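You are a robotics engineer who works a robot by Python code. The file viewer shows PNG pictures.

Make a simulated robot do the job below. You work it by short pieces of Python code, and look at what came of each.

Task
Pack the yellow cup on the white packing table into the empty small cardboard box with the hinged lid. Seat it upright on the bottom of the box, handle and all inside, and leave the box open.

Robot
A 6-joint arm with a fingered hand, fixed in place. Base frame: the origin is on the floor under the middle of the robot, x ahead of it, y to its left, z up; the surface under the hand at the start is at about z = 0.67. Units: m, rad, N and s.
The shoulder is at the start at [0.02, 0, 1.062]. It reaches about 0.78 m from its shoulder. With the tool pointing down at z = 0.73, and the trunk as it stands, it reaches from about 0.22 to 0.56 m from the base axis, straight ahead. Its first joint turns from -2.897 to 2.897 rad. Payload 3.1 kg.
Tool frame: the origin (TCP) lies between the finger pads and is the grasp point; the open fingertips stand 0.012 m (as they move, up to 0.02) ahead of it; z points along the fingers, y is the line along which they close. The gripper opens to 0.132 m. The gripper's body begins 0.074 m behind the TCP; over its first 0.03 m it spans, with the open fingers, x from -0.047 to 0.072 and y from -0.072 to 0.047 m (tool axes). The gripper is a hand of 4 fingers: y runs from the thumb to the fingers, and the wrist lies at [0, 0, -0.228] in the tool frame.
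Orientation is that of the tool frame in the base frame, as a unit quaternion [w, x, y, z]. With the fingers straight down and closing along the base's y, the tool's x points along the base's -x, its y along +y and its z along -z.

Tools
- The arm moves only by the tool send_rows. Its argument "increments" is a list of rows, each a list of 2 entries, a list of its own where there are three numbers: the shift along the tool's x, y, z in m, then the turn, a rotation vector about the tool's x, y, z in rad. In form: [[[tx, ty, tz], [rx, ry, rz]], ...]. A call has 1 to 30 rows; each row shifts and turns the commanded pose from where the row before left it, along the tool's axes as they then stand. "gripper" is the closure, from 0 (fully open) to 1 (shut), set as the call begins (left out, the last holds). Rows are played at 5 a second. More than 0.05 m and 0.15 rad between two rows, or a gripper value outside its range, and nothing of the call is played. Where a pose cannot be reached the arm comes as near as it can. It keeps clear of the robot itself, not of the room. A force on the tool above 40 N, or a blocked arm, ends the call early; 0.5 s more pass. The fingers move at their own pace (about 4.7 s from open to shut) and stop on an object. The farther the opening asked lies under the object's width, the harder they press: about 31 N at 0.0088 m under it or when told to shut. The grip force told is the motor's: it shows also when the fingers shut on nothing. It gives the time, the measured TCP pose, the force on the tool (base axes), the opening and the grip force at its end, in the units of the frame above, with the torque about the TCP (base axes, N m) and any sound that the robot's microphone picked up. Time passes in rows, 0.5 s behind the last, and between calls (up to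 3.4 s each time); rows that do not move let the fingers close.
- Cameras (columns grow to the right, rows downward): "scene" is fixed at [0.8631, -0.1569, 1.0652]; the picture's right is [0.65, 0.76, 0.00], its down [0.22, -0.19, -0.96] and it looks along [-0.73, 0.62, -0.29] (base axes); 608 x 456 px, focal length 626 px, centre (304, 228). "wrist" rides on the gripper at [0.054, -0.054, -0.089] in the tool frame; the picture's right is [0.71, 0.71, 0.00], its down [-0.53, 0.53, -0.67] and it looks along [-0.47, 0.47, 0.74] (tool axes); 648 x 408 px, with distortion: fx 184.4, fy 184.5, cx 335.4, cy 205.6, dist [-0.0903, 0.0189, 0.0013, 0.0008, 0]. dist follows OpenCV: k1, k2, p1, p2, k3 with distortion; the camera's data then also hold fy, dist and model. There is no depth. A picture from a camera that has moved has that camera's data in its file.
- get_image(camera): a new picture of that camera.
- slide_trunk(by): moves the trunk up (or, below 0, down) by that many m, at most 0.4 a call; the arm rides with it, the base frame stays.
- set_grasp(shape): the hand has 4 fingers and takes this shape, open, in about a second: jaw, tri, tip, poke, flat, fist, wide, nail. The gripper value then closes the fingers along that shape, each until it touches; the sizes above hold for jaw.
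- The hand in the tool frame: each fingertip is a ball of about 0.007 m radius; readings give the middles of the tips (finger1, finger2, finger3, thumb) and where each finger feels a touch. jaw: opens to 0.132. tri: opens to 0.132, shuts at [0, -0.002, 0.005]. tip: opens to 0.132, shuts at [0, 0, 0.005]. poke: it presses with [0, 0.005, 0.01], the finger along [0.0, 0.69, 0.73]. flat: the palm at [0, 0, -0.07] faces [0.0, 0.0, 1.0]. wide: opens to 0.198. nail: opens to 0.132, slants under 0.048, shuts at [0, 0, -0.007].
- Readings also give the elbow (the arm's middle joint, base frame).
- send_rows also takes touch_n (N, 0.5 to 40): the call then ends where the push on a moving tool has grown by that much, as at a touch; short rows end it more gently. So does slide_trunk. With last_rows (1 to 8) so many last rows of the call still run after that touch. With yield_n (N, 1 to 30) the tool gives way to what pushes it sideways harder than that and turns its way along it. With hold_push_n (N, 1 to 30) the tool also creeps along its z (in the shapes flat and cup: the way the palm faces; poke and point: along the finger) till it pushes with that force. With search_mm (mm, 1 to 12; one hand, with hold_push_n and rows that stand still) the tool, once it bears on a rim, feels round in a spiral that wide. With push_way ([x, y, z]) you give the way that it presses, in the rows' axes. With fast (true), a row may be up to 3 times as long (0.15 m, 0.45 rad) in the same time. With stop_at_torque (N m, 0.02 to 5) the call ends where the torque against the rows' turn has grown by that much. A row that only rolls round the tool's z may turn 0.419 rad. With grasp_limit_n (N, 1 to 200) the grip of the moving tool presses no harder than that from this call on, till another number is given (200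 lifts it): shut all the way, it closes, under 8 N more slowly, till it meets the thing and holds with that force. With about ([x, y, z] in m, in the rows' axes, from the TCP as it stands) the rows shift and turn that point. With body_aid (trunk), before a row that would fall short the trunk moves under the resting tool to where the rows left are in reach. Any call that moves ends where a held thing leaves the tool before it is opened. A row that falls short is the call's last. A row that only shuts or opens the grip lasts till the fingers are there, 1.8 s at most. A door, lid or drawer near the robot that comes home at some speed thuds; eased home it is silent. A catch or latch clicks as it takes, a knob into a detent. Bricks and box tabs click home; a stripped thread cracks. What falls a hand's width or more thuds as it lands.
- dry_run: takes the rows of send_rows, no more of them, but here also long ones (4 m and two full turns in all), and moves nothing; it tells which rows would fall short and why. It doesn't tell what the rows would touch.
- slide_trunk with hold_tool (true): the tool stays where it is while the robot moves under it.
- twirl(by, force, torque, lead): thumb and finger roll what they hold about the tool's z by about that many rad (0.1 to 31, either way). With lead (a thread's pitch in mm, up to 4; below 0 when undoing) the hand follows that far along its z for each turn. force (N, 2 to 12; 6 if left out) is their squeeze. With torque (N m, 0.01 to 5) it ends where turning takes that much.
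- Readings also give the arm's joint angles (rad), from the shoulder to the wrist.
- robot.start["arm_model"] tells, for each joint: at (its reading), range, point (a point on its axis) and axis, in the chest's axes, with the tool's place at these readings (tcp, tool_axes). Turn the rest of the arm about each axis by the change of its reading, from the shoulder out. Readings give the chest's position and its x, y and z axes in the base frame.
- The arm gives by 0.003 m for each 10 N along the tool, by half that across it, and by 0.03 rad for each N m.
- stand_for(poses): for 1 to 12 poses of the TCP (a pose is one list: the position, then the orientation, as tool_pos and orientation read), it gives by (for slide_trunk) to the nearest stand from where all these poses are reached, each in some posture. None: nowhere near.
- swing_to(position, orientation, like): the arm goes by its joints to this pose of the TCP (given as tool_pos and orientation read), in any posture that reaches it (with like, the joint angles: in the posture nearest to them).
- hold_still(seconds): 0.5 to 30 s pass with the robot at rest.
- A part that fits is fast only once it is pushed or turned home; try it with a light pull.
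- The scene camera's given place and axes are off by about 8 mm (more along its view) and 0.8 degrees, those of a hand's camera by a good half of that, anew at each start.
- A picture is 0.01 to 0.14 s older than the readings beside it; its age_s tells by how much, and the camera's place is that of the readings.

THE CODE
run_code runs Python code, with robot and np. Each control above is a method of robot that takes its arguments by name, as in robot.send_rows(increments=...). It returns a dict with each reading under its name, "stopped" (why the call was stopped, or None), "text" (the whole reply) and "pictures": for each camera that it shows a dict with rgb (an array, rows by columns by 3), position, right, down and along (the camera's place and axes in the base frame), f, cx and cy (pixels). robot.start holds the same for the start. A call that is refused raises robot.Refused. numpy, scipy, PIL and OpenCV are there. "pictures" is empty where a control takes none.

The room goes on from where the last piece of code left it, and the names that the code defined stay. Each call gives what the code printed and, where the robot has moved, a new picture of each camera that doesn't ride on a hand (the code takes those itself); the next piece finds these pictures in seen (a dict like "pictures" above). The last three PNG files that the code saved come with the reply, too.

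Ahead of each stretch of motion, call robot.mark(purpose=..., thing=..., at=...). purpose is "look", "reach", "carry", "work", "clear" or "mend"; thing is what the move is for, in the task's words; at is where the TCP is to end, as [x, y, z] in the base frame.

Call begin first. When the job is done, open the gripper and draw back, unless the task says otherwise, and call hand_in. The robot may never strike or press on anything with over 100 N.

Request:
begin()

```text
The code runs in /workdir/runs/start0.
time_s: 0.0
tool_pos: [0.3203, 0.2441, 0.9277]
orientation: [-0.001, 0.0, 1.0, 0.0]
ft_force: [0.2, -0.3, 0.1]
moment: [0.02, 0.0, 0.02]
finger_gap: 0.1318
finger_force: 0.1
shape: jaw
fingertips: [[0.0717, 0.0011, 0.0049], [-0.0009, 0.0726, 0.0057], [-0.0716, 0.0002, 0.0043], [0.0006, -0.0731, 0.0052]]
joint angles: [-0.681, 0.454, 0.0, 1.77, 0.0, 0.918, -0.89]
elbow: [0.1355, 0.0971, 1.2954]
trunk travel left (down, up): [-0.187, 0.199]
chest position: [0.0013, 0.002, 1.0628]
chest axes: [[1.0, 0.0004, -0.0009], [-0.0004, 1.0, -0.0014], [0.0009, 0.0014, 1.0]]
at 0 s; pictures: scene
```

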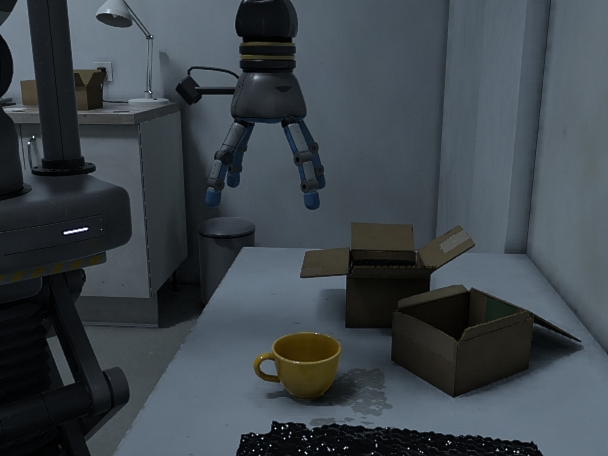

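```python
from PIL import Image
import cv2
print({k:(v if k not in('pictures',) else None) for k,v in robot.start.items()})
s=robot.get_image(camera='scene'); w=robot.get_image(camera='wrist')
S=s['pictures']['scene']; W=w['pictures']['wrist']
print({k:v for k,v in S.items() if k!='rgb'})
print({k:v for k,v in W.items() if k!='rgb'})
def up(rgb,name,box=None,k=2,gam=0.7):
    a=np.asarray(rgb)
    if box: a=a[box[1]:box[3],box[0]:box[2]]
    a=(255*(a/255.)**gam).astype(np.uint8)
    Image.fromarray(cv2.resize(a,None,fx=k,fy=k,interpolation=cv2.INTER_CUBIC)).save(name)
up(S['rgb'],'s.png',k=2)
up(S['rgb'],'s2.png',box=(230,200,608,430),k=4)
up(W['rgb'],'w.png',k=2)
```

```text
{'stopped': None, 'text': 'time_s: 0.0\ntool_pos: [0.3203, 0.2441, 0.9277]\norientation: [-0.001, 0.0, 1.0, 0.0]\nft_force: [0.2, -0.3, 0.1]\nmoment: [0.02, 0.0, 0.02]\nfinger_gap: 0.1318\nfinger_force: 0.1\nshape: jaw\nfingertips: [[0.0717, 0.0011, 0.0049], [-0.0009, 0.0726, 0.0057], [-0.0716, 0.0002, 0.0043], [0.0006, -0.0731, 0.0052]]\njoint angles: [-0.681, 0.454, 0.0, 1.77, 0.0, 0.918, -0.89]\nelbow: [0.1355, 0.0971, 1.2954]\ntrunk travel left (down, up): [-0.187, 0.199]\nchest position: [0.0013, 0.002, 1.0628]\nchest axes: [[1.0, 0.0004, -0.0009], [-0.0004, 1.0, -0.0014], [0.0009, 0.0014, 1.0]]', 'time_s': 0.0, 'tool_pos': [0.3203, 0.2441, 0.9277], 'orientation': [-0.001, 0.0, 1.0, 0.0], 'ft_force': [0.2, -0.3, 0.1], 'moment': [0.02, 0.0, 0.02], 'finger_gap': 0.1318, 'finger_force': 0.1, 'shape': 'jaw', 'fingertips': [[0.0717, 0.0011, 0.0049], [-0.0009, 0.0726, 0.0057], [-0.0716, 0.0002, 0.0043], [0.0006, -0.0731, 0.0052]], 'joint angles': [-0.681, 0.454, 0.0, 1.77, 0.0, 0.918, -0.89], 'elbow': [0.1355, 0.0971, 1.2954], 'trunk travel left (down, up)': [-0.187, 0.199], 'chest position': [0.0013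, 0.002, 1.0628], 'chest axes': [[1.0, 0.0004, -0.0009], [-0.0004, 1.0, -0.0014], [0.0009, 0.0014, 1.0]], 'pictures': None, 'arm_model': {'at': [-0.68103, 0.45344, 0.0, 1.76976, 0.00035, 0.91822, -0.89029], 'range': [[-2.86234, 2.86234], [-1.46608, 2.05949], [0.0, 0.0], [0.03491, 2.56563], [-2.86234, 2.86234], [-2.00713, 2.00713], [-3.00197, 3.00197]], 'point': [[0.0192, -0.0013, -0.1504], [0.0191, -0.0015, 0.0007], [0.047, 0.0211, 0.0749], [0.1358, 0.093, 0.2332], [0.2051, 0.1491, 0.2075], [0.3187, 0.2413, 0.0961], [0.3187, 0.2414, 0.0261]], 'axis': [[0.0009, 0.0014, -1.0], [-0.6296, 0.7769, 0.0005], [0.0, 0.0, 0.0], [-0.6296, 0.7769, 0.0005], [0.6179, 0.5012, -0.6058], [-0.6295, 0.777, 0.0008], [0.0009, 0.0017, -1.0]], 'slides': [False, False, False, False, False, False, False], 'tcp': [0.3189, 0.2416, -0.1317], 'tool_axes': [[-1.0, -0.0005, -0.0009], [-0.0005, 1.0, 0.0017], [0.0009, 0.0017, -1.0]]}}
{'position': array([ 0.8631, -0.1569,  1.0652]), 'right': array([0.6467, 0.7627, 0.    ]), 'down': array([ 0.2214, -0.1877, -0.9569]), 'along': array([-0.7299,  0.6189, -0.2903]), 'f': 626.4, 'cx': 304.0, 'cy': 228.0, 'age_s': 0.081}
{'position': array([0.2665, 0.1898, 1.0173]), 'right': array([-7.071e-01,  7.071e-01,  7.000e-04]), 'down': array([0.5268, 0.5262, 0.6675]), 'along': array([ 0.4717,  0.4723, -0.7445]), 'f': 184.4, 'cx': 335.4, 'cy': 205.6, 'fy': 184.5, 'dist': array([-0.0903,  0.0189,  0.0013,  0.0008,  0.    ]), 'model': 'radial', 'age_s': 0.03}
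at 0 s; pictures: s.png, s2.png, w.png
```

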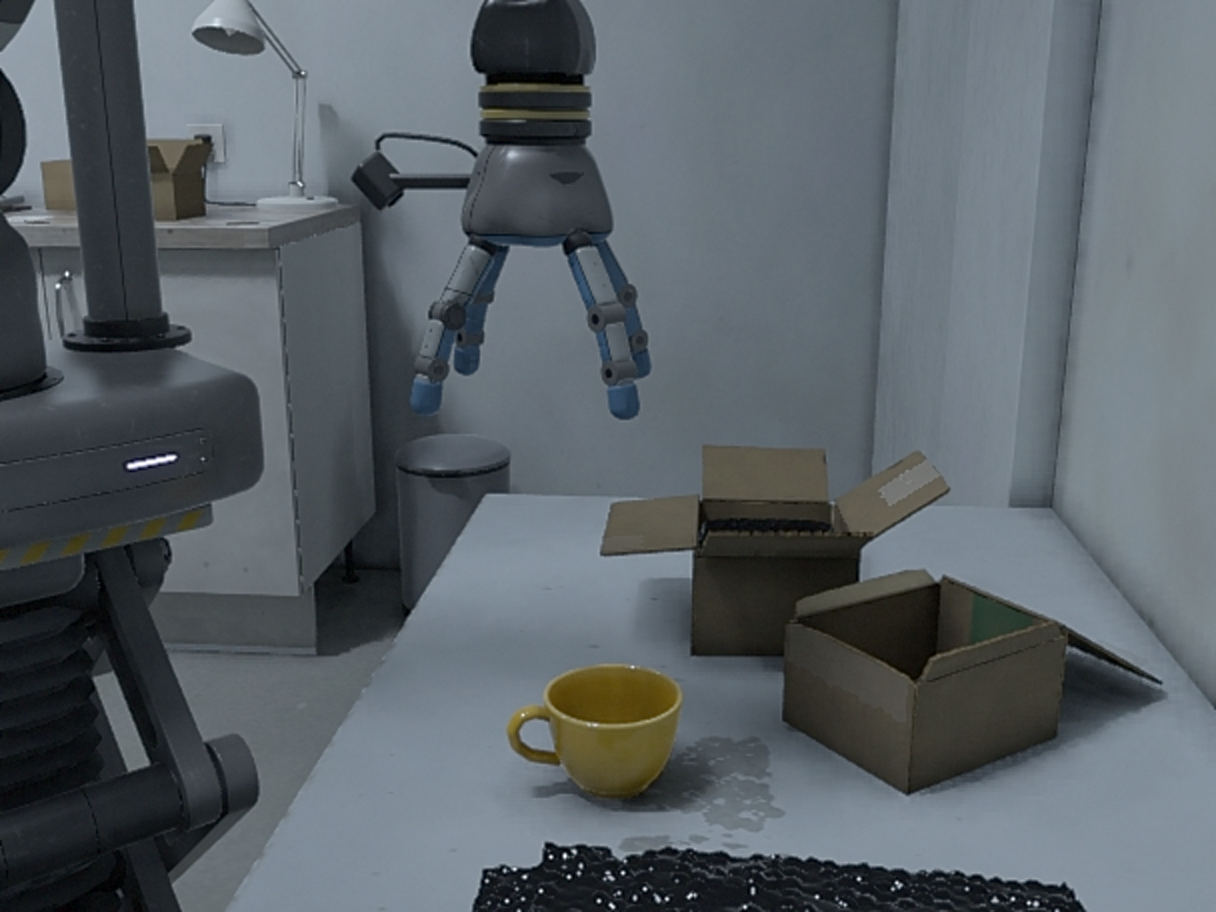

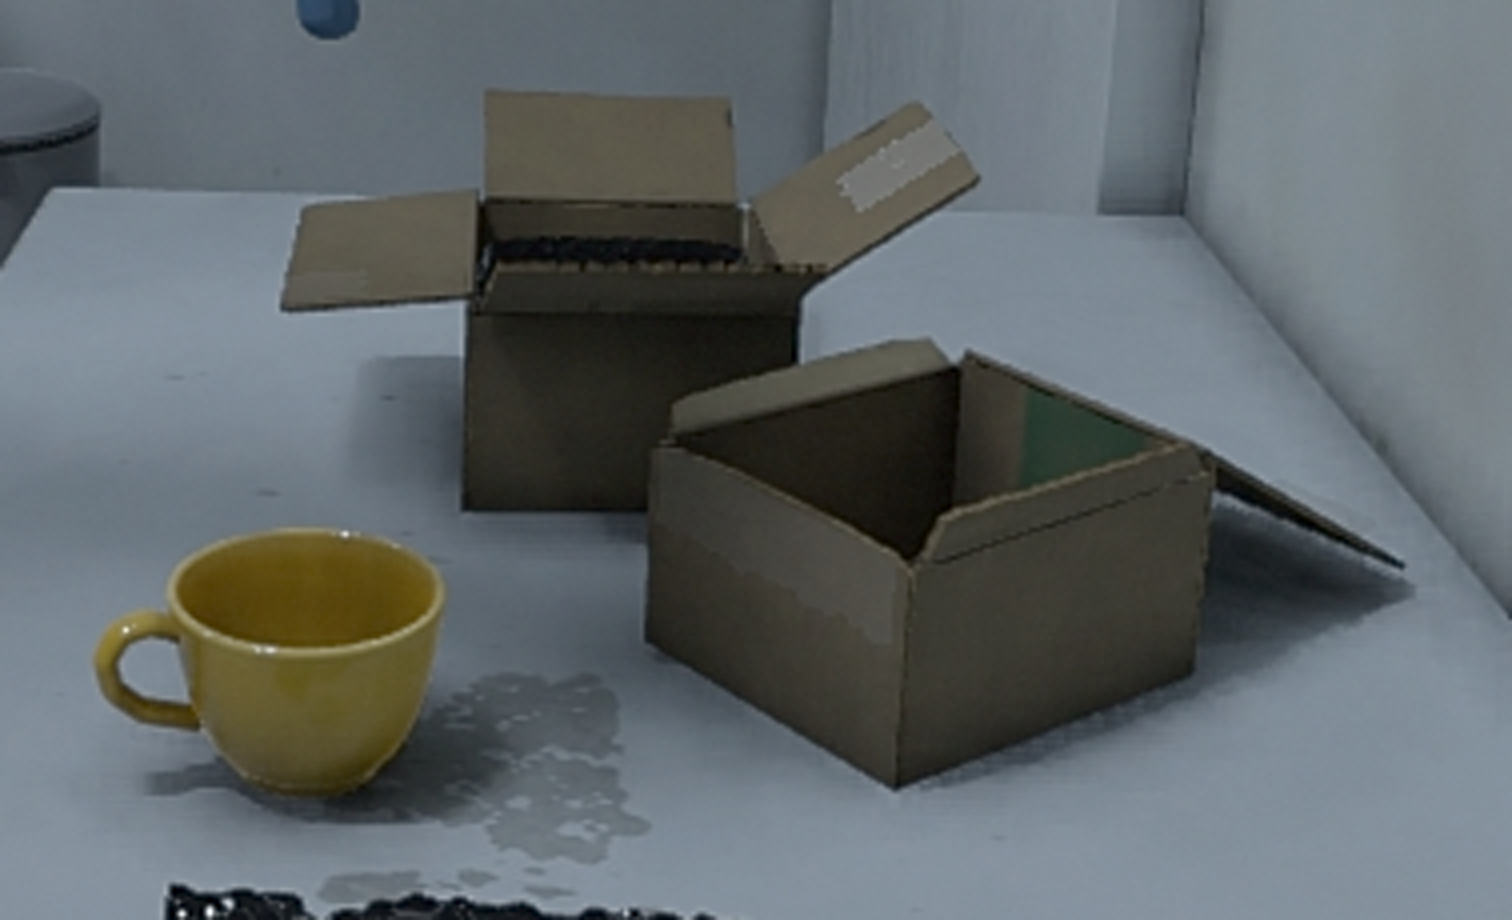

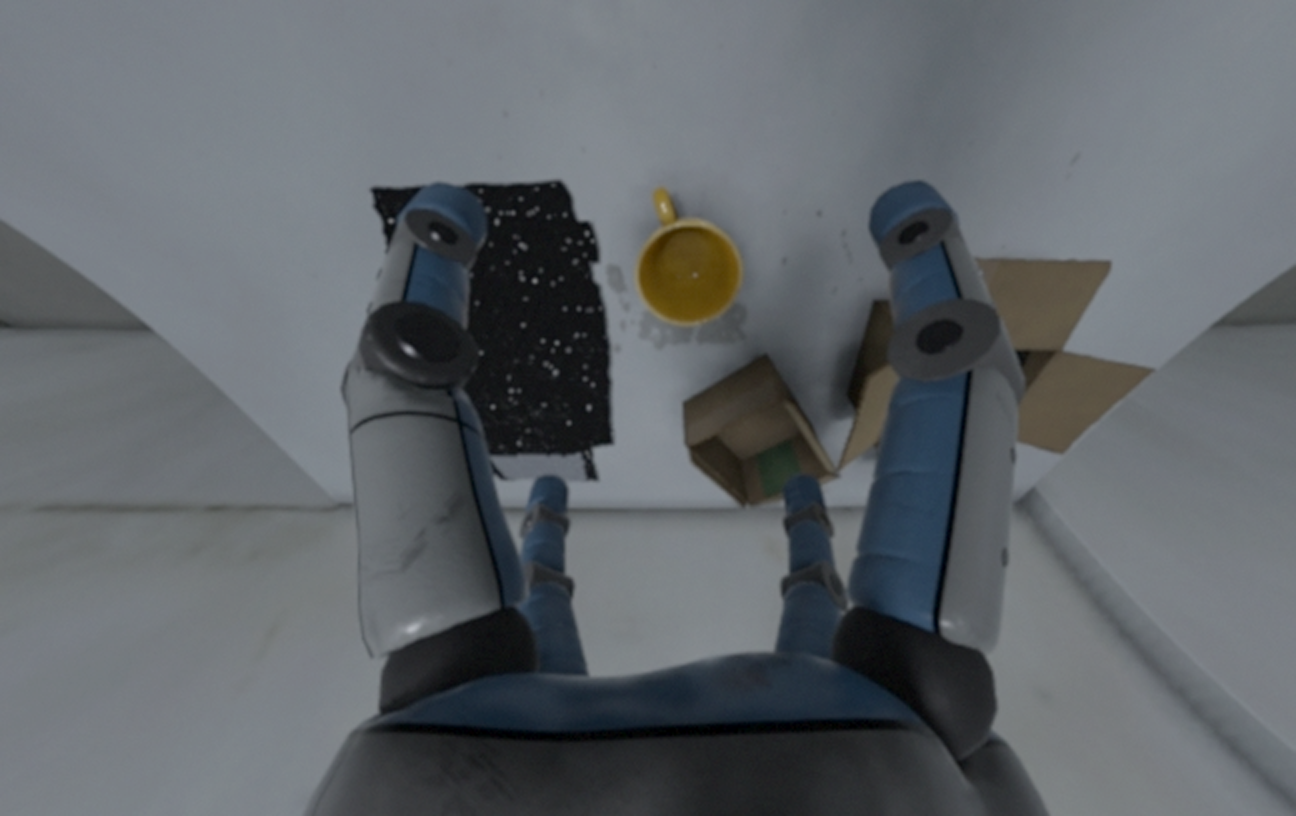

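```python
def ray(C,u,v):
    if 'dist' in C:
        K=np.array([[C['f'],0,C['cx']],[0,C['fy'],C['cy']],[0,0,1]])
        p=cv2.undistortPointsIter(np.array([[[u,v]]],float),K,np.array(C['dist'],float),None,None,(3,100,1e-9))[0,0]
    else: p=[(u-C['cx'])/C['f'],(v-C['cy'])/C['f']]
    d=np.array(C['right'])*p[0]+np.array(C['down'])*p[1]+np.array(C['along'])
    return np.array(C['position']),d/np.linalg.norm(d)
def onz(C,u,v,z):
    o,d=ray(C,u,v); return o+d*(z-o[2])/d[2]
def proj(C,P):
    P=np.atleast_2d(P)-np.array(C['position'])
    x=P@C['right'];y=P@C['down'];z=P@C['along']
    x=x/z;y=y/z
    if 'dist' in C:
        k1,k2,p1,p2,k3=C['dist']; r=x*x+y*y; g=1+k1*r+k2*r*r+k3*r**3
        x,y=x*g+2*p1*x*y+p2*(r+2*x*x), y*g+p1*(r+2*y*y)+2*p2*x*y
        return np.c_[x*C['f']+C['cx'],y*C['fy']+C['cy']]
    return np.c_[x*C['f']+C['cx'],y*C['f']+C['cy']]
def tri(*obs):
    A=np.zeros((3,3));b=np.zeros(3);R=[]
    for C,u,v in obs:
        o,d=ray(C,u,v);M=np.eye(3)-np.outer(d,d);A+=M;b+=M@o;R.append((o,M))
    p=np.linalg.solve(A,b)
    return p,[round(float(np.linalg.norm(M@(p-o))),4) for o,M in R]
np.set_printoptions(precision=4,suppress=True)
# average several pictures
def avg(cam,n=6):
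    P=[robot.get_image(camera=cam)['pictures'][cam] for _ in range(n)]
    C=dict(P[0]); C['rgb']=np.mean([p['rgb'].astype(float) for p in P],0); return C
S0=avg('scene');W0=avg('wrist')
up(W0['rgb'],'w.png',box=(300,80,440,270),k=7)
up(S0['rgb'],'s.png',box=(240,320,360,410),k=10)
up(S0['rgb'],'s2.png',box=(380,270,590,410),k=7)
for p in [(308,398),(454,397),(392,360),(528,368)]:
    print(p,onz(S0,*p,0.67))
```

```text
(308, 398) [0.3848 0.2547 0.67  ]
(454, 397) [0.4918 0.3842 0.67  ]
(392, 360) [0.3872 0.3946 0.67  ]
(528, 368) [0.511  0.5091 0.67  ]
at 0 s; pictures: w.png, s.png, s2.png
```

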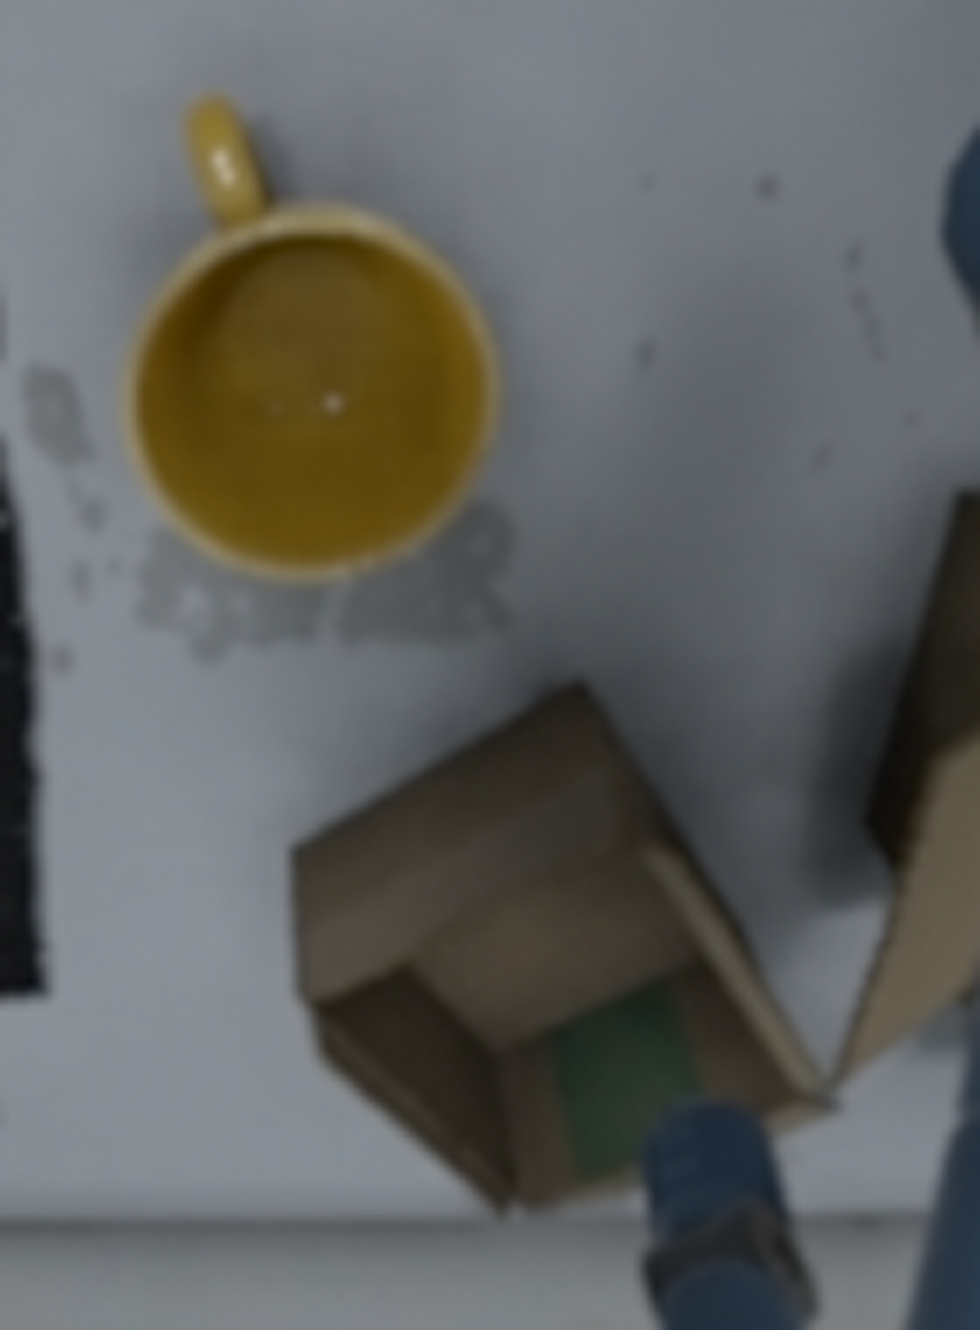

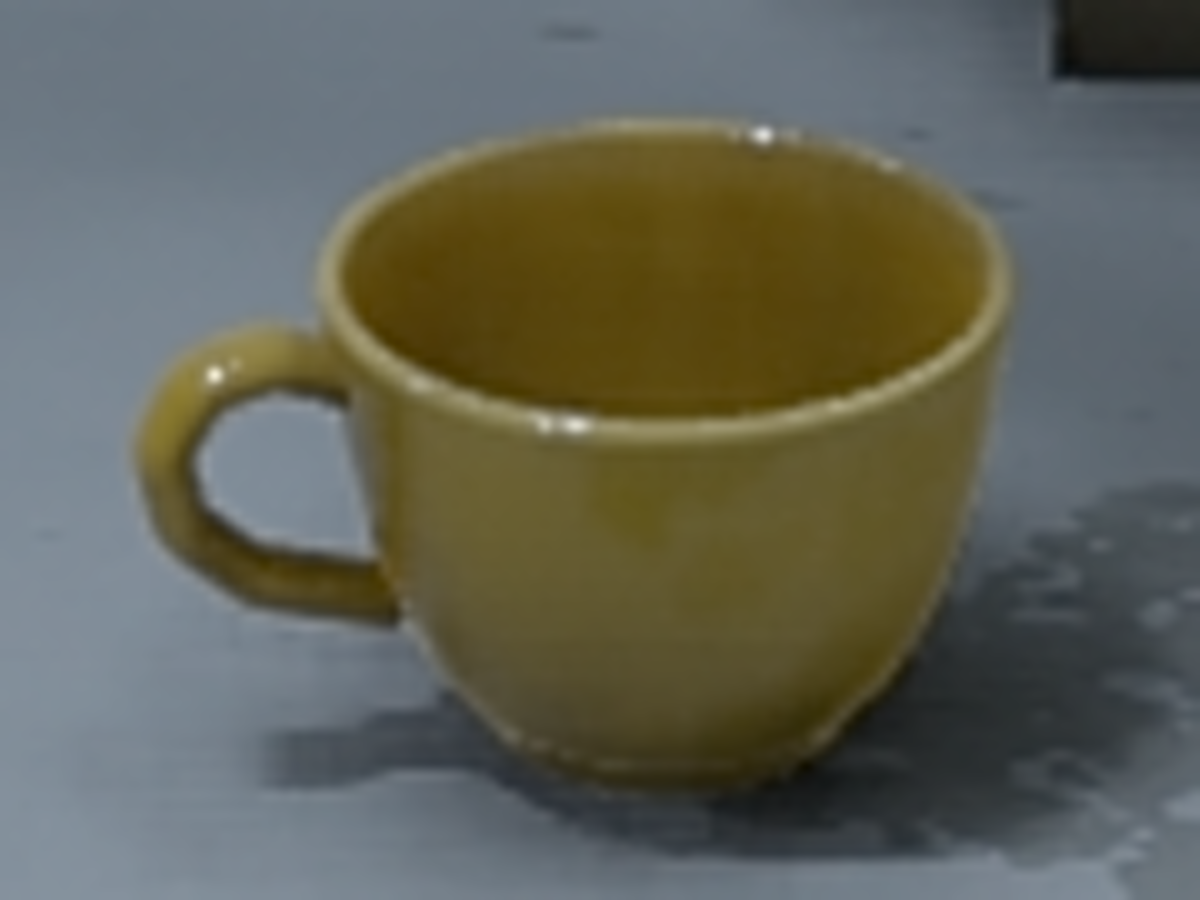

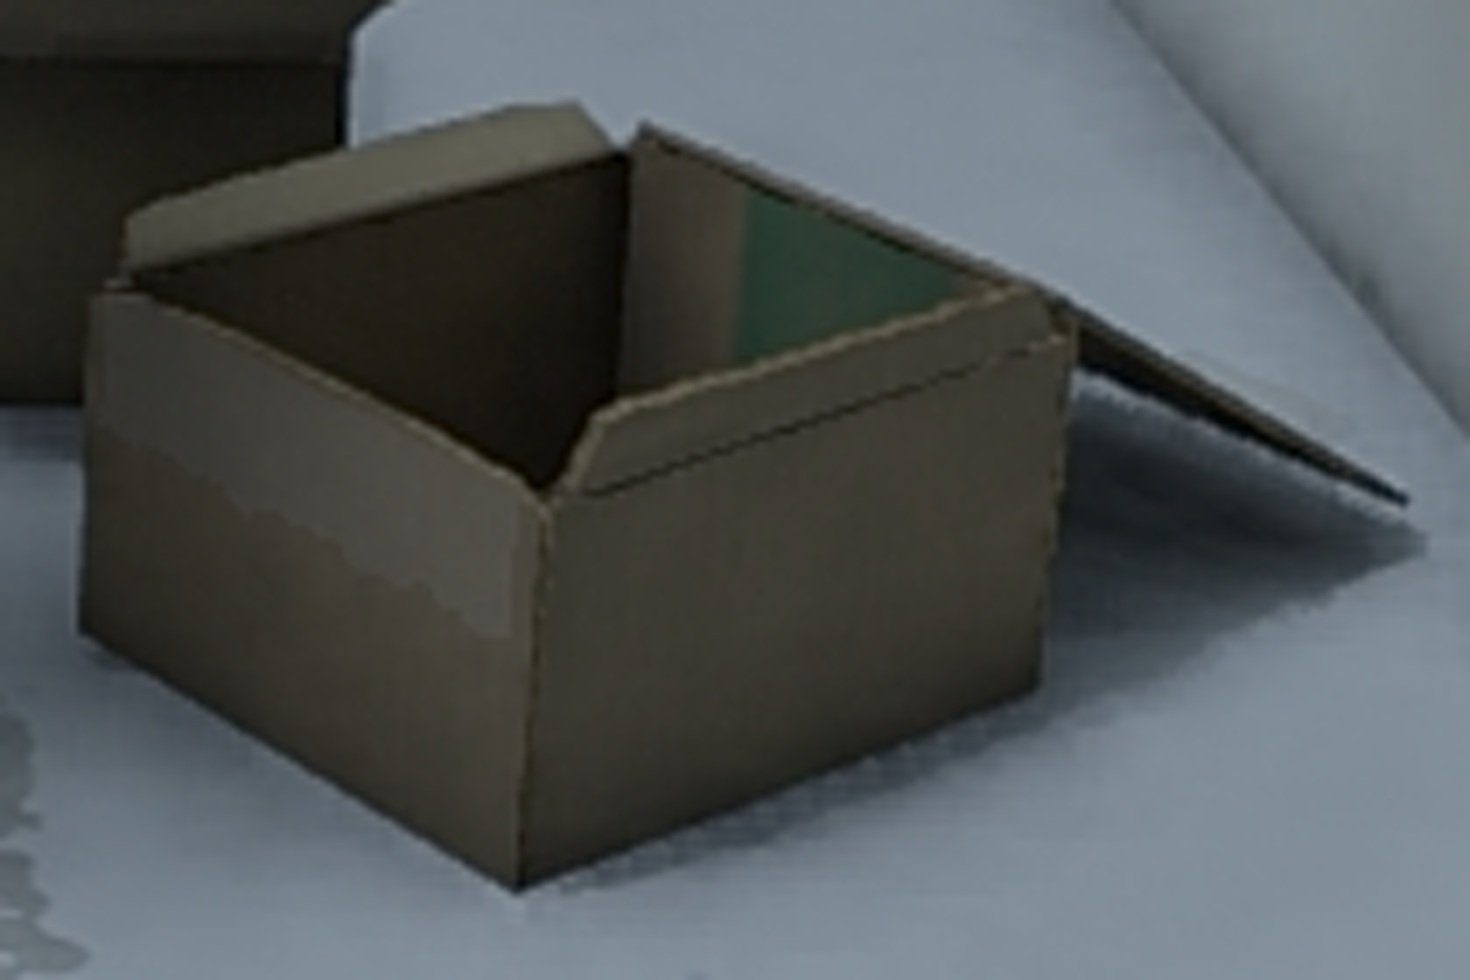

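```python
sp=lambda x,y:(380+x/7,270+y/7)
wp=lambda x,y:(300+x/7,80+y/7)
cp=lambda x,y:(240+x/10,320+y/10)
for n,a,b in [('Ab',(80,630),(582,678)),('Bb',(520,892),(292,850)),('At',(92,292),(660,835)),('Bt',(545,508),(305,1005)),('Ct',(1075,325),(505,1215)),('Dt',(640,125),(838,1105))]:
    print(n,tri((S0,*sp(*a)),(W0,*wp(*b))))
print('rim c',tri((S0,*cp(665,280)),(W0,*wp(312,393))))
print('handle',tri((S0,*cp(135,450)),(W0,*wp(208,95))))
for n,b in [('Ab',(582,678)),('Bb',(292,850))]: print(n,onz(W0,*wp(*b),0.67))
from scipy.spatial.transform import Rotation as Rot
def Rq(q): return Rot.from_quat([q[1],q[2],q[3],q[0]]).as_matrix()
st=robot.start
tips=np.array(st['tool_pos'])+np.array(st['fingertips'])@Rq(st['orientation']).T
print(tips,proj(S0,tips),proj(W0,tips), proj(S0,W0['position']))
up(S0['rgb'],'s.png',box=(160,40,340,220),k=6)
```

```text
Ab (array([0.354 , 0.437 , 0.6441]), [0.0045, 0.0045])
Bb (array([0.4731, 0.4181, 0.6507]), [0.0051, 0.0051])
At (array([0.3502, 0.4448, 0.717 ]), [0.0093, 0.0093])
Bt (array([0.472 , 0.4195, 0.7255]), [0.0071, 0.0071])
Ct (array([0.4928, 0.5517, 0.7307]), [0.0103, 0.0103])
Dt (array([0.3714, 0.5912, 0.723 ]), [0.0118, 0.0118])
rim c (array([0.3411, 0.2876, 0.7041]), [0.0018, 0.0018])
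handle (array([0.3138, 0.2258, 0.6917]), [0.0033, 0.0033])
Ab [0.3501 0.4246 0.67  ]
Bb [0.4657 0.4114 0.67  ]
[[0.2486 0.2452 0.9229]
 [0.3212 0.3167 0.922 ]
 [0.3919 0.2443 0.9233]
 [0.3197 0.171  0.9225]] [[227.0688 164.0604]
 [313.2307 166.3707]
 [305.2505 184.6817]
 [204.9736 183.7225]] [[438.9211 119.2519]
 [394.7244 242.8355]
 [276.4412 243.2114]
 [232.6859 114.6316]] [[189.47    85.2281]]
at 0 s; pictures: s.png
```

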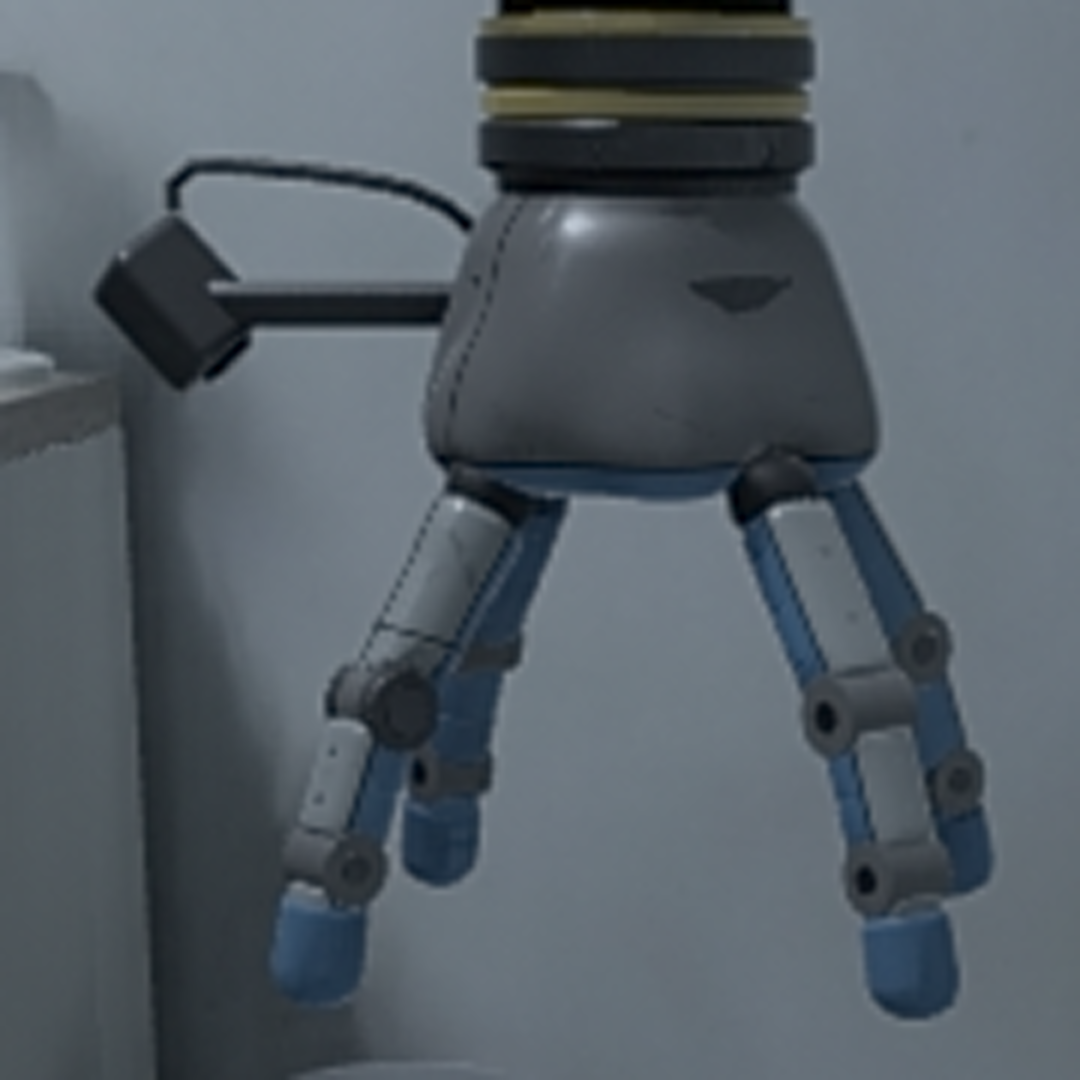

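```python
up(W0['rgb'],'w.png',box=(380,70,600,270),k=6)
up(W0['rgb'],'w2.png',box=(160,70,380,270),k=6)
up(S0['rgb'],'s2.png',box=(230,210,540,340),k=5)
```

```text
at 0 s; pictures: w.png, w2.png, s2.png
```

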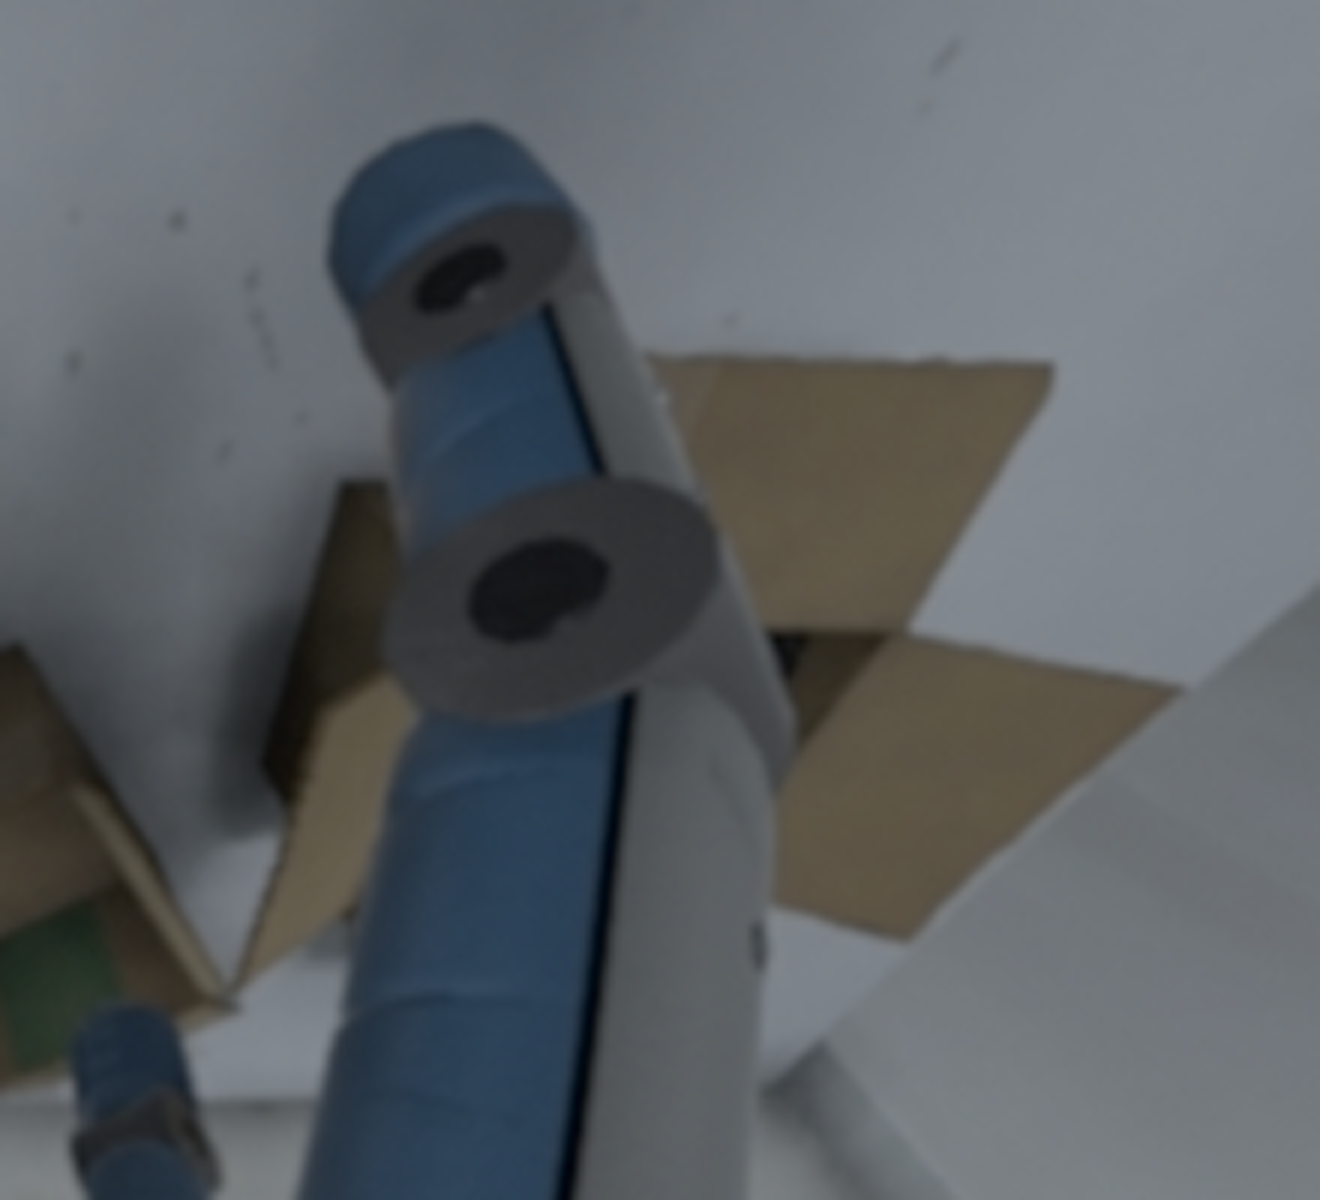

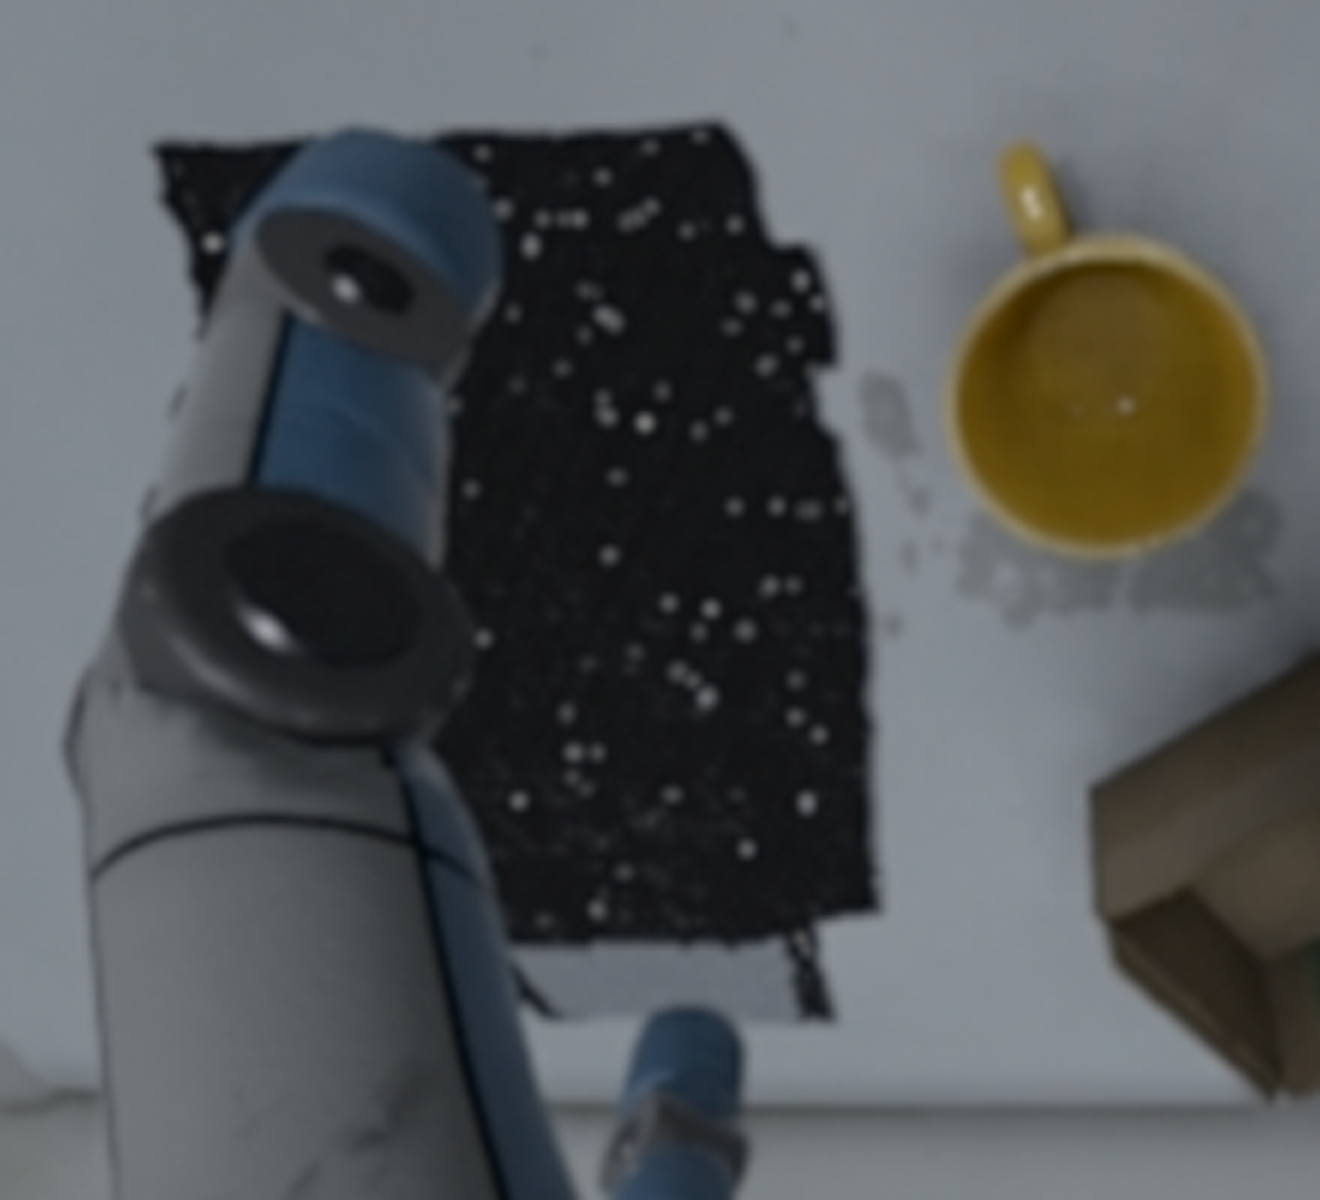

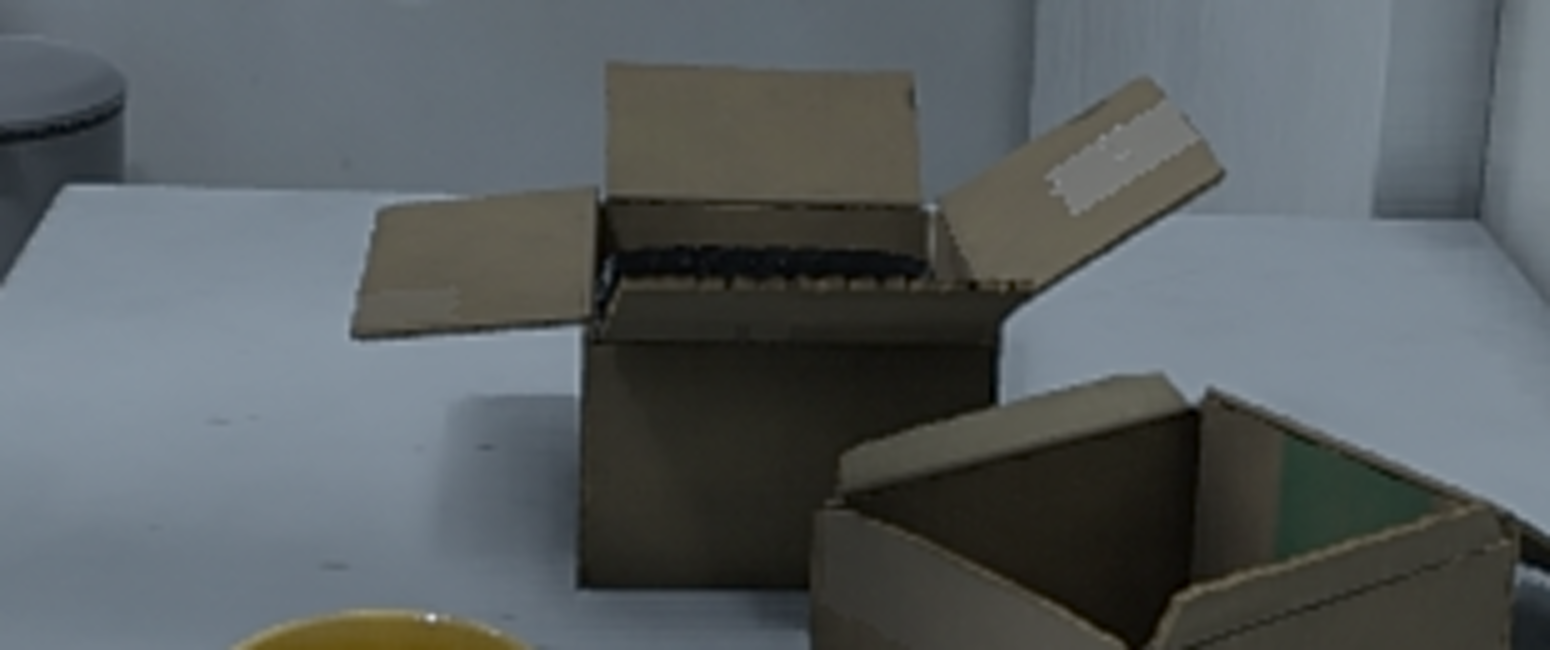

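```python
from scipy.optimize import least_squares
s5=lambda x,y:(230+x/5,210+y/5); w6=lambda x,y:(380+x/6,70+y/6); w6b=lambda x,y:(160+x/6,70+y/6); s6=lambda x,y:(160+x/6,40+y/6)
def corr(C,d):
    M=np.c_[C['right'],C['down'],C['along']]
    M2=M@Rot.from_rotvec(d[3:6]).as_matrix()
    D={k:v for k,v in C.items()}; D['position']=np.array(C['position'])+M@d[:3]
    D['right'],D['down'],D['along']=M2.T; return D
views={'S0':S0,'W0':W0}
# landmarks: (on table?, {view:(u,v)})
LM=[(1,{'S0':s5(579,588),'W0':w6(340,480)}),(0,{'S0':s5(378,209),'W0':w6(1055,366)}),(0,{'S0':s5(597,188),'W0':w6(910,632)}),
(0,{'S0':s5(607,63),'W0':w6(1185,690)}),(0,{'S0':s5(913,73),'W0':w6(910,941)}),(0,{'S0':s5(1033,284),'W0':w6(235,988)}),
(1,{'S0':s5(1478,220),'W0':w6(822,1040)}),(1,{'S0':s5(334,566),'W0':w6(178,219)}),(1,{'S0':s5(485,447),'W0':w6(730,320)}),
(1,{'S0':s5(218,421),'W0':w6(950,52)}),(1,{'S0':s5(253,417),'W0':w6(926,107)})]
KNOWN=[('S0',tips[0],s6(440,850),1.),('S0',tips[1],s6(958,858),1.),('S0',tips[2],s6(911,975),1.),('S0',tips[3],s6(316,962),1.),
('W0',tips[1],w6(127,1055),3.),('W0',tips[2],w6b(690,1057),3.),('W0',tips[0],w6(440,230),8.),('W0',tips[3],w6b(390,235),8.)]
BOX=[('S0','Ab',sp(80,630)),('S0','Bb',sp(520,892)),('S0','Cb',sp(1040,685)),('S0','At',sp(92,294)),('S0','Bt',sp(545,510)),('S0','Ct',sp(1075,338)),
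('W0','Ab',wp(582,678)),('W0','Bb',wp(292,850)),('W0','Bt',wp(303,1005))]
RIM=[('S0',cp(*p)) for p in [(330,280),(1000,270),(660,126),(660,430),(563,425),(415,385),(838,405),(763,135),(890,165),(450,165),(950,350)]]+\
    [('W0',wp(*p)) for p in [(131,395),(492,385),(315,218),(305,574),(185,533),(440,510),(180,280),(440,272)]]
def boxpts(b,zt):
    cx,cy,a,wd,ln,h=b; u=np.array([np.cos(a),np.sin(a),0]);v=np.array([-np.sin(a),np.cos(a),0]);c=np.array([cx,cy,zt]);o={}
    for n,i,j in [('A',-1,-1),('B',1,-1),('C',1,1),('D',-1,1)]:
        o[n+'b']=c+i*wd/2*u+j*ln/2*v;o[n+'t']=o[n+'b']+[0,0,h]
    return o
def res(x,show=False):
    ds,dw=x[:6],x[6:12];zt=x[12];b=x[13:19];c=x[19:23];P=x[23:].reshape(-1,3)
    V={k:corr(C,ds if k[0]=='S' else dw) for k,C in views.items()}
    r={'prior':np.r_[ds/[.006,.006,.01,.01,.01,.01],dw/[.004,.004,.006,.006,.006,.006]]}
    r['lm']=np.concatenate([np.r_[np.concatenate([proj(V[k],p)[0]-uv for k,uv in o.items()])/.6,t*(p[2]-zt)/.0005] for (t,o),p in zip(LM,P)])
    r['known']=np.concatenate([(proj(V[k],p)[0]-uv)/s for k,p,uv,s in KNOWN])
    B=boxpts(b,zt); r['box']=np.concatenate([(proj(V[k],B[n])[0]-uv)/.7 for k,n,uv in BOX])
    th=np.linspace(0,2*np.pi,360);circ=c[:3]+c[3]*np.c_[np.cos(th),np.sin(th),0*th];pc={k:proj(V[k],circ) for k in {k for k,_ in RIM}}
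    rr=[]
    for k,uv in RIM:
        q=pc[k];i=min(np.argmin(np.linalg.norm(q-uv,axis=1)),358);t=q[i+1]-q[i];t/=np.linalg.norm(t);e=uv-q[i];rr.append((t[0]*e[1]-t[1]*e[0])/.5)
    r['rim']=np.array(rr)
    if show:
        for k in r: print(k,np.round(r[k],1))
    return np.concatenate(list(r.values()))
def solve():
    P0=[tri(*[(views[k],*uv) for k,uv in o.items()])[0] for t,o in LM]
    x0=np.r_[np.zeros(12),.66,.42,.49,-.15,.12,.14,.075,.34,.287,.72,.04,np.ravel(P0)]
    f=least_squares(res,x0,loss='soft_l1',x_scale=.01);x=f.x;res(x,True)
    sd=np.sqrt(np.diag(np.linalg.inv(f.jac.T@f.jac)))
    for n,s in [('ds',slice(0,6)),('dw',slice(6,12)),('zt',slice(12,13)),('box',slice(13,19)),('rim',slice(19,23))]: print(n,x[s],sd[s])
    return x
X=solve()
```

```text
prior [-0.   0.9  0.   3.6 -1.  -1.  -0.3 -0.3  1.4 -1.1 -0.6  1.5]
lm [ 0.4  0.7  0.3 -0.4  0.3  0.9 -0.6 -0.2 -1.   0.   0.6 -0.7 -0.2 -1.2
  0.   0.1 -0.2 -0.  -0.2  0.  -0.2  0.4  0.1  0.5  0.  -0.2  0.3  0.1
  0.6  0.  -0.7 -2.  -1.  11.1 -0.4 -1.2 38.8  0.8 11.   0.3 -4.1 -1.1
 -0.3 14.5 -0.5  0.4  0.1 -0.  -0.3  0.1  0.9  0.9  0.2 -0.6  0.3]
known [ 0.8 -0.1  0.2  1.6 -0.1 -0.5 -0.8 -0.2 -0.3 -0.4  0.3 -0.1 -0.3  0.4
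 -0.  -0.1]
box [-0.2  0.2 -0.3 -0.7 -0.3 -0.1  0.6 -0.7  0.5  0.4  0.2 -0.1 -0.  -0.5
  0.2  0.2 -0.7 -0.7]
rim [-1.   0.1  0.8  0.6  1.1  1.4 -0.4  0.5  1.  -0.7 -1.5 -0.8  0.1  1.1
  0.2  0.9 -1.4 -0.4 -0.1]
ds [-0.0001  0.0055  0.      0.0361 -0.0096 -0.0103] [0.0039 0.0028 0.0063 0.0042 0.0057 0.0047]
dw [-0.0011 -0.0012  0.0081 -0.0065 -0.0037  0.0091] [0.0016 0.0017 0.0019 0.0066 0.006  0.0057]
zt [0.6774] [0.0031]
box [ 0.4168  0.481  -0.1101  0.1126  0.1367  0.0694] [0.0021 0.0035 0.0099 0.0015 0.0022 0.0011]
rim [0.3407 0.2818 0.7328 0.0401] [0.0016 0.0016 0.0021 0.0005]
at 0 s; pictures: none, as the robot has not moved
```

```python
Sc=corr(S0,X[:6]);Wc=corr(W0,X[6:12])
for p in [s5(334,566),s5(485,447),cp(915,133),cp(990,200),s5(155,527)]:
    P=onz(Sc,*p,X[12]);print(P,(proj(Wc,P)[0]-[380,70])*6)
del LM[7:9]
X=solve()
print(boxpts(X[13:19],X[12]))
Sc=corr(S0,X[:6]);Wc=corr(W0,X[6:12])
print('handle',tri((Sc,*cp(135,450)),(Wc,*wp(208,95))),tri((Sc,*cp(265,325)),(Wc,*wp(230,180))))
```

```text
[0.1797 0.3979 0.6774] [456.8905 240.3739]
[0.1344 0.4994 0.6774] [713.3527 385.2666]
[0.2399 0.4144 0.6774] [299.017  416.8038]
[0.2636 0.4074 0.6774] [222.718  450.8694]
[0.1212 0.3732 0.6774] [629.2542   7.8884]
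prior [-0.1  0.7 -0.   3.4 -0.9 -0.8 -0.3 -0.2  1.3 -0.6 -0.5  1.3]
lm [ 0.2  0.7  0.4 -0.2  0.3  0.6 -0.4 -0.1 -0.7  0.   0.6 -0.6 -0.2 -1.
  0.   0.1 -0.1 -0.  -0.1  0.  -0.2  0.4  0.1  0.5  0.  -0.2  0.4  0.1
  0.7  0.  -0.7 -3.3 -1.2 11.9 -0.5 -0.2 -0.   0.   0.2 -0.   0.3  0.7
  0.2 -0.1  0.2]
known [ 0.7 -0.2  0.2  1.4 -0.  -0.5 -0.8 -0.1 -0.4 -0.4  0.3 -0.1 -0.3  0.4
  0.1 -0.1]
box [-0.1  0.3 -0.3 -0.4 -0.3 -0.1  0.6 -0.7  0.4  0.5  0.2 -0.2  0.1 -0.4
  0.2  0.2 -0.6 -0.7]
rim [-1.3  0.3  0.7  0.4  0.9  1.1 -0.4  0.4  0.9 -0.8 -1.3 -0.7  0.1  1.3
  0.   0.8 -1.5 -0.2 -0.1]
ds [-0.0006  0.0044 -0.      0.0344 -0.009  -0.0085] [0.0038 0.0029 0.0063 0.0042 0.0055 0.0046]
dw [-0.0012 -0.0009  0.0079 -0.0037 -0.0028  0.0075] [0.0016 0.0015 0.0019 0.0056 0.0056 0.0055]
zt [0.6762] [0.0031]
box [ 0.4165  0.4813 -0.1119  0.1129  0.1367  0.0697] [0.002  0.0034 0.0097 0.0015 0.0022 0.0011]
rim [0.3403 0.2815 0.7324 0.0402] [0.0015 0.0016 0.0021 0.0005]
{'Ab': array([0.3527, 0.4197, 0.6762]), 'At': array([0.3527, 0.4197, 0.7459]), 'Bb': array([0.4649, 0.4071, 0.6762]), 'Bt': array([0.4649, 0.4071, 0.7459]), 'Cb': array([0.4802, 0.5429, 0.6762]), 'Ct': array([0.4802, 0.5429, 0.7459]), 'Db': array([0.368 , 0.5555, 0.6762]), 'Dt': array([0.368 , 0.5555, 0.7459])}
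handle (array([0.3125, 0.2237, 0.7165]), [0.0006, 0.0006]) (array([0.3192, 0.2369, 0.7307]), [0.0015, 0.0015])
at 0 s; pictures: none, as the robot has not moved
```

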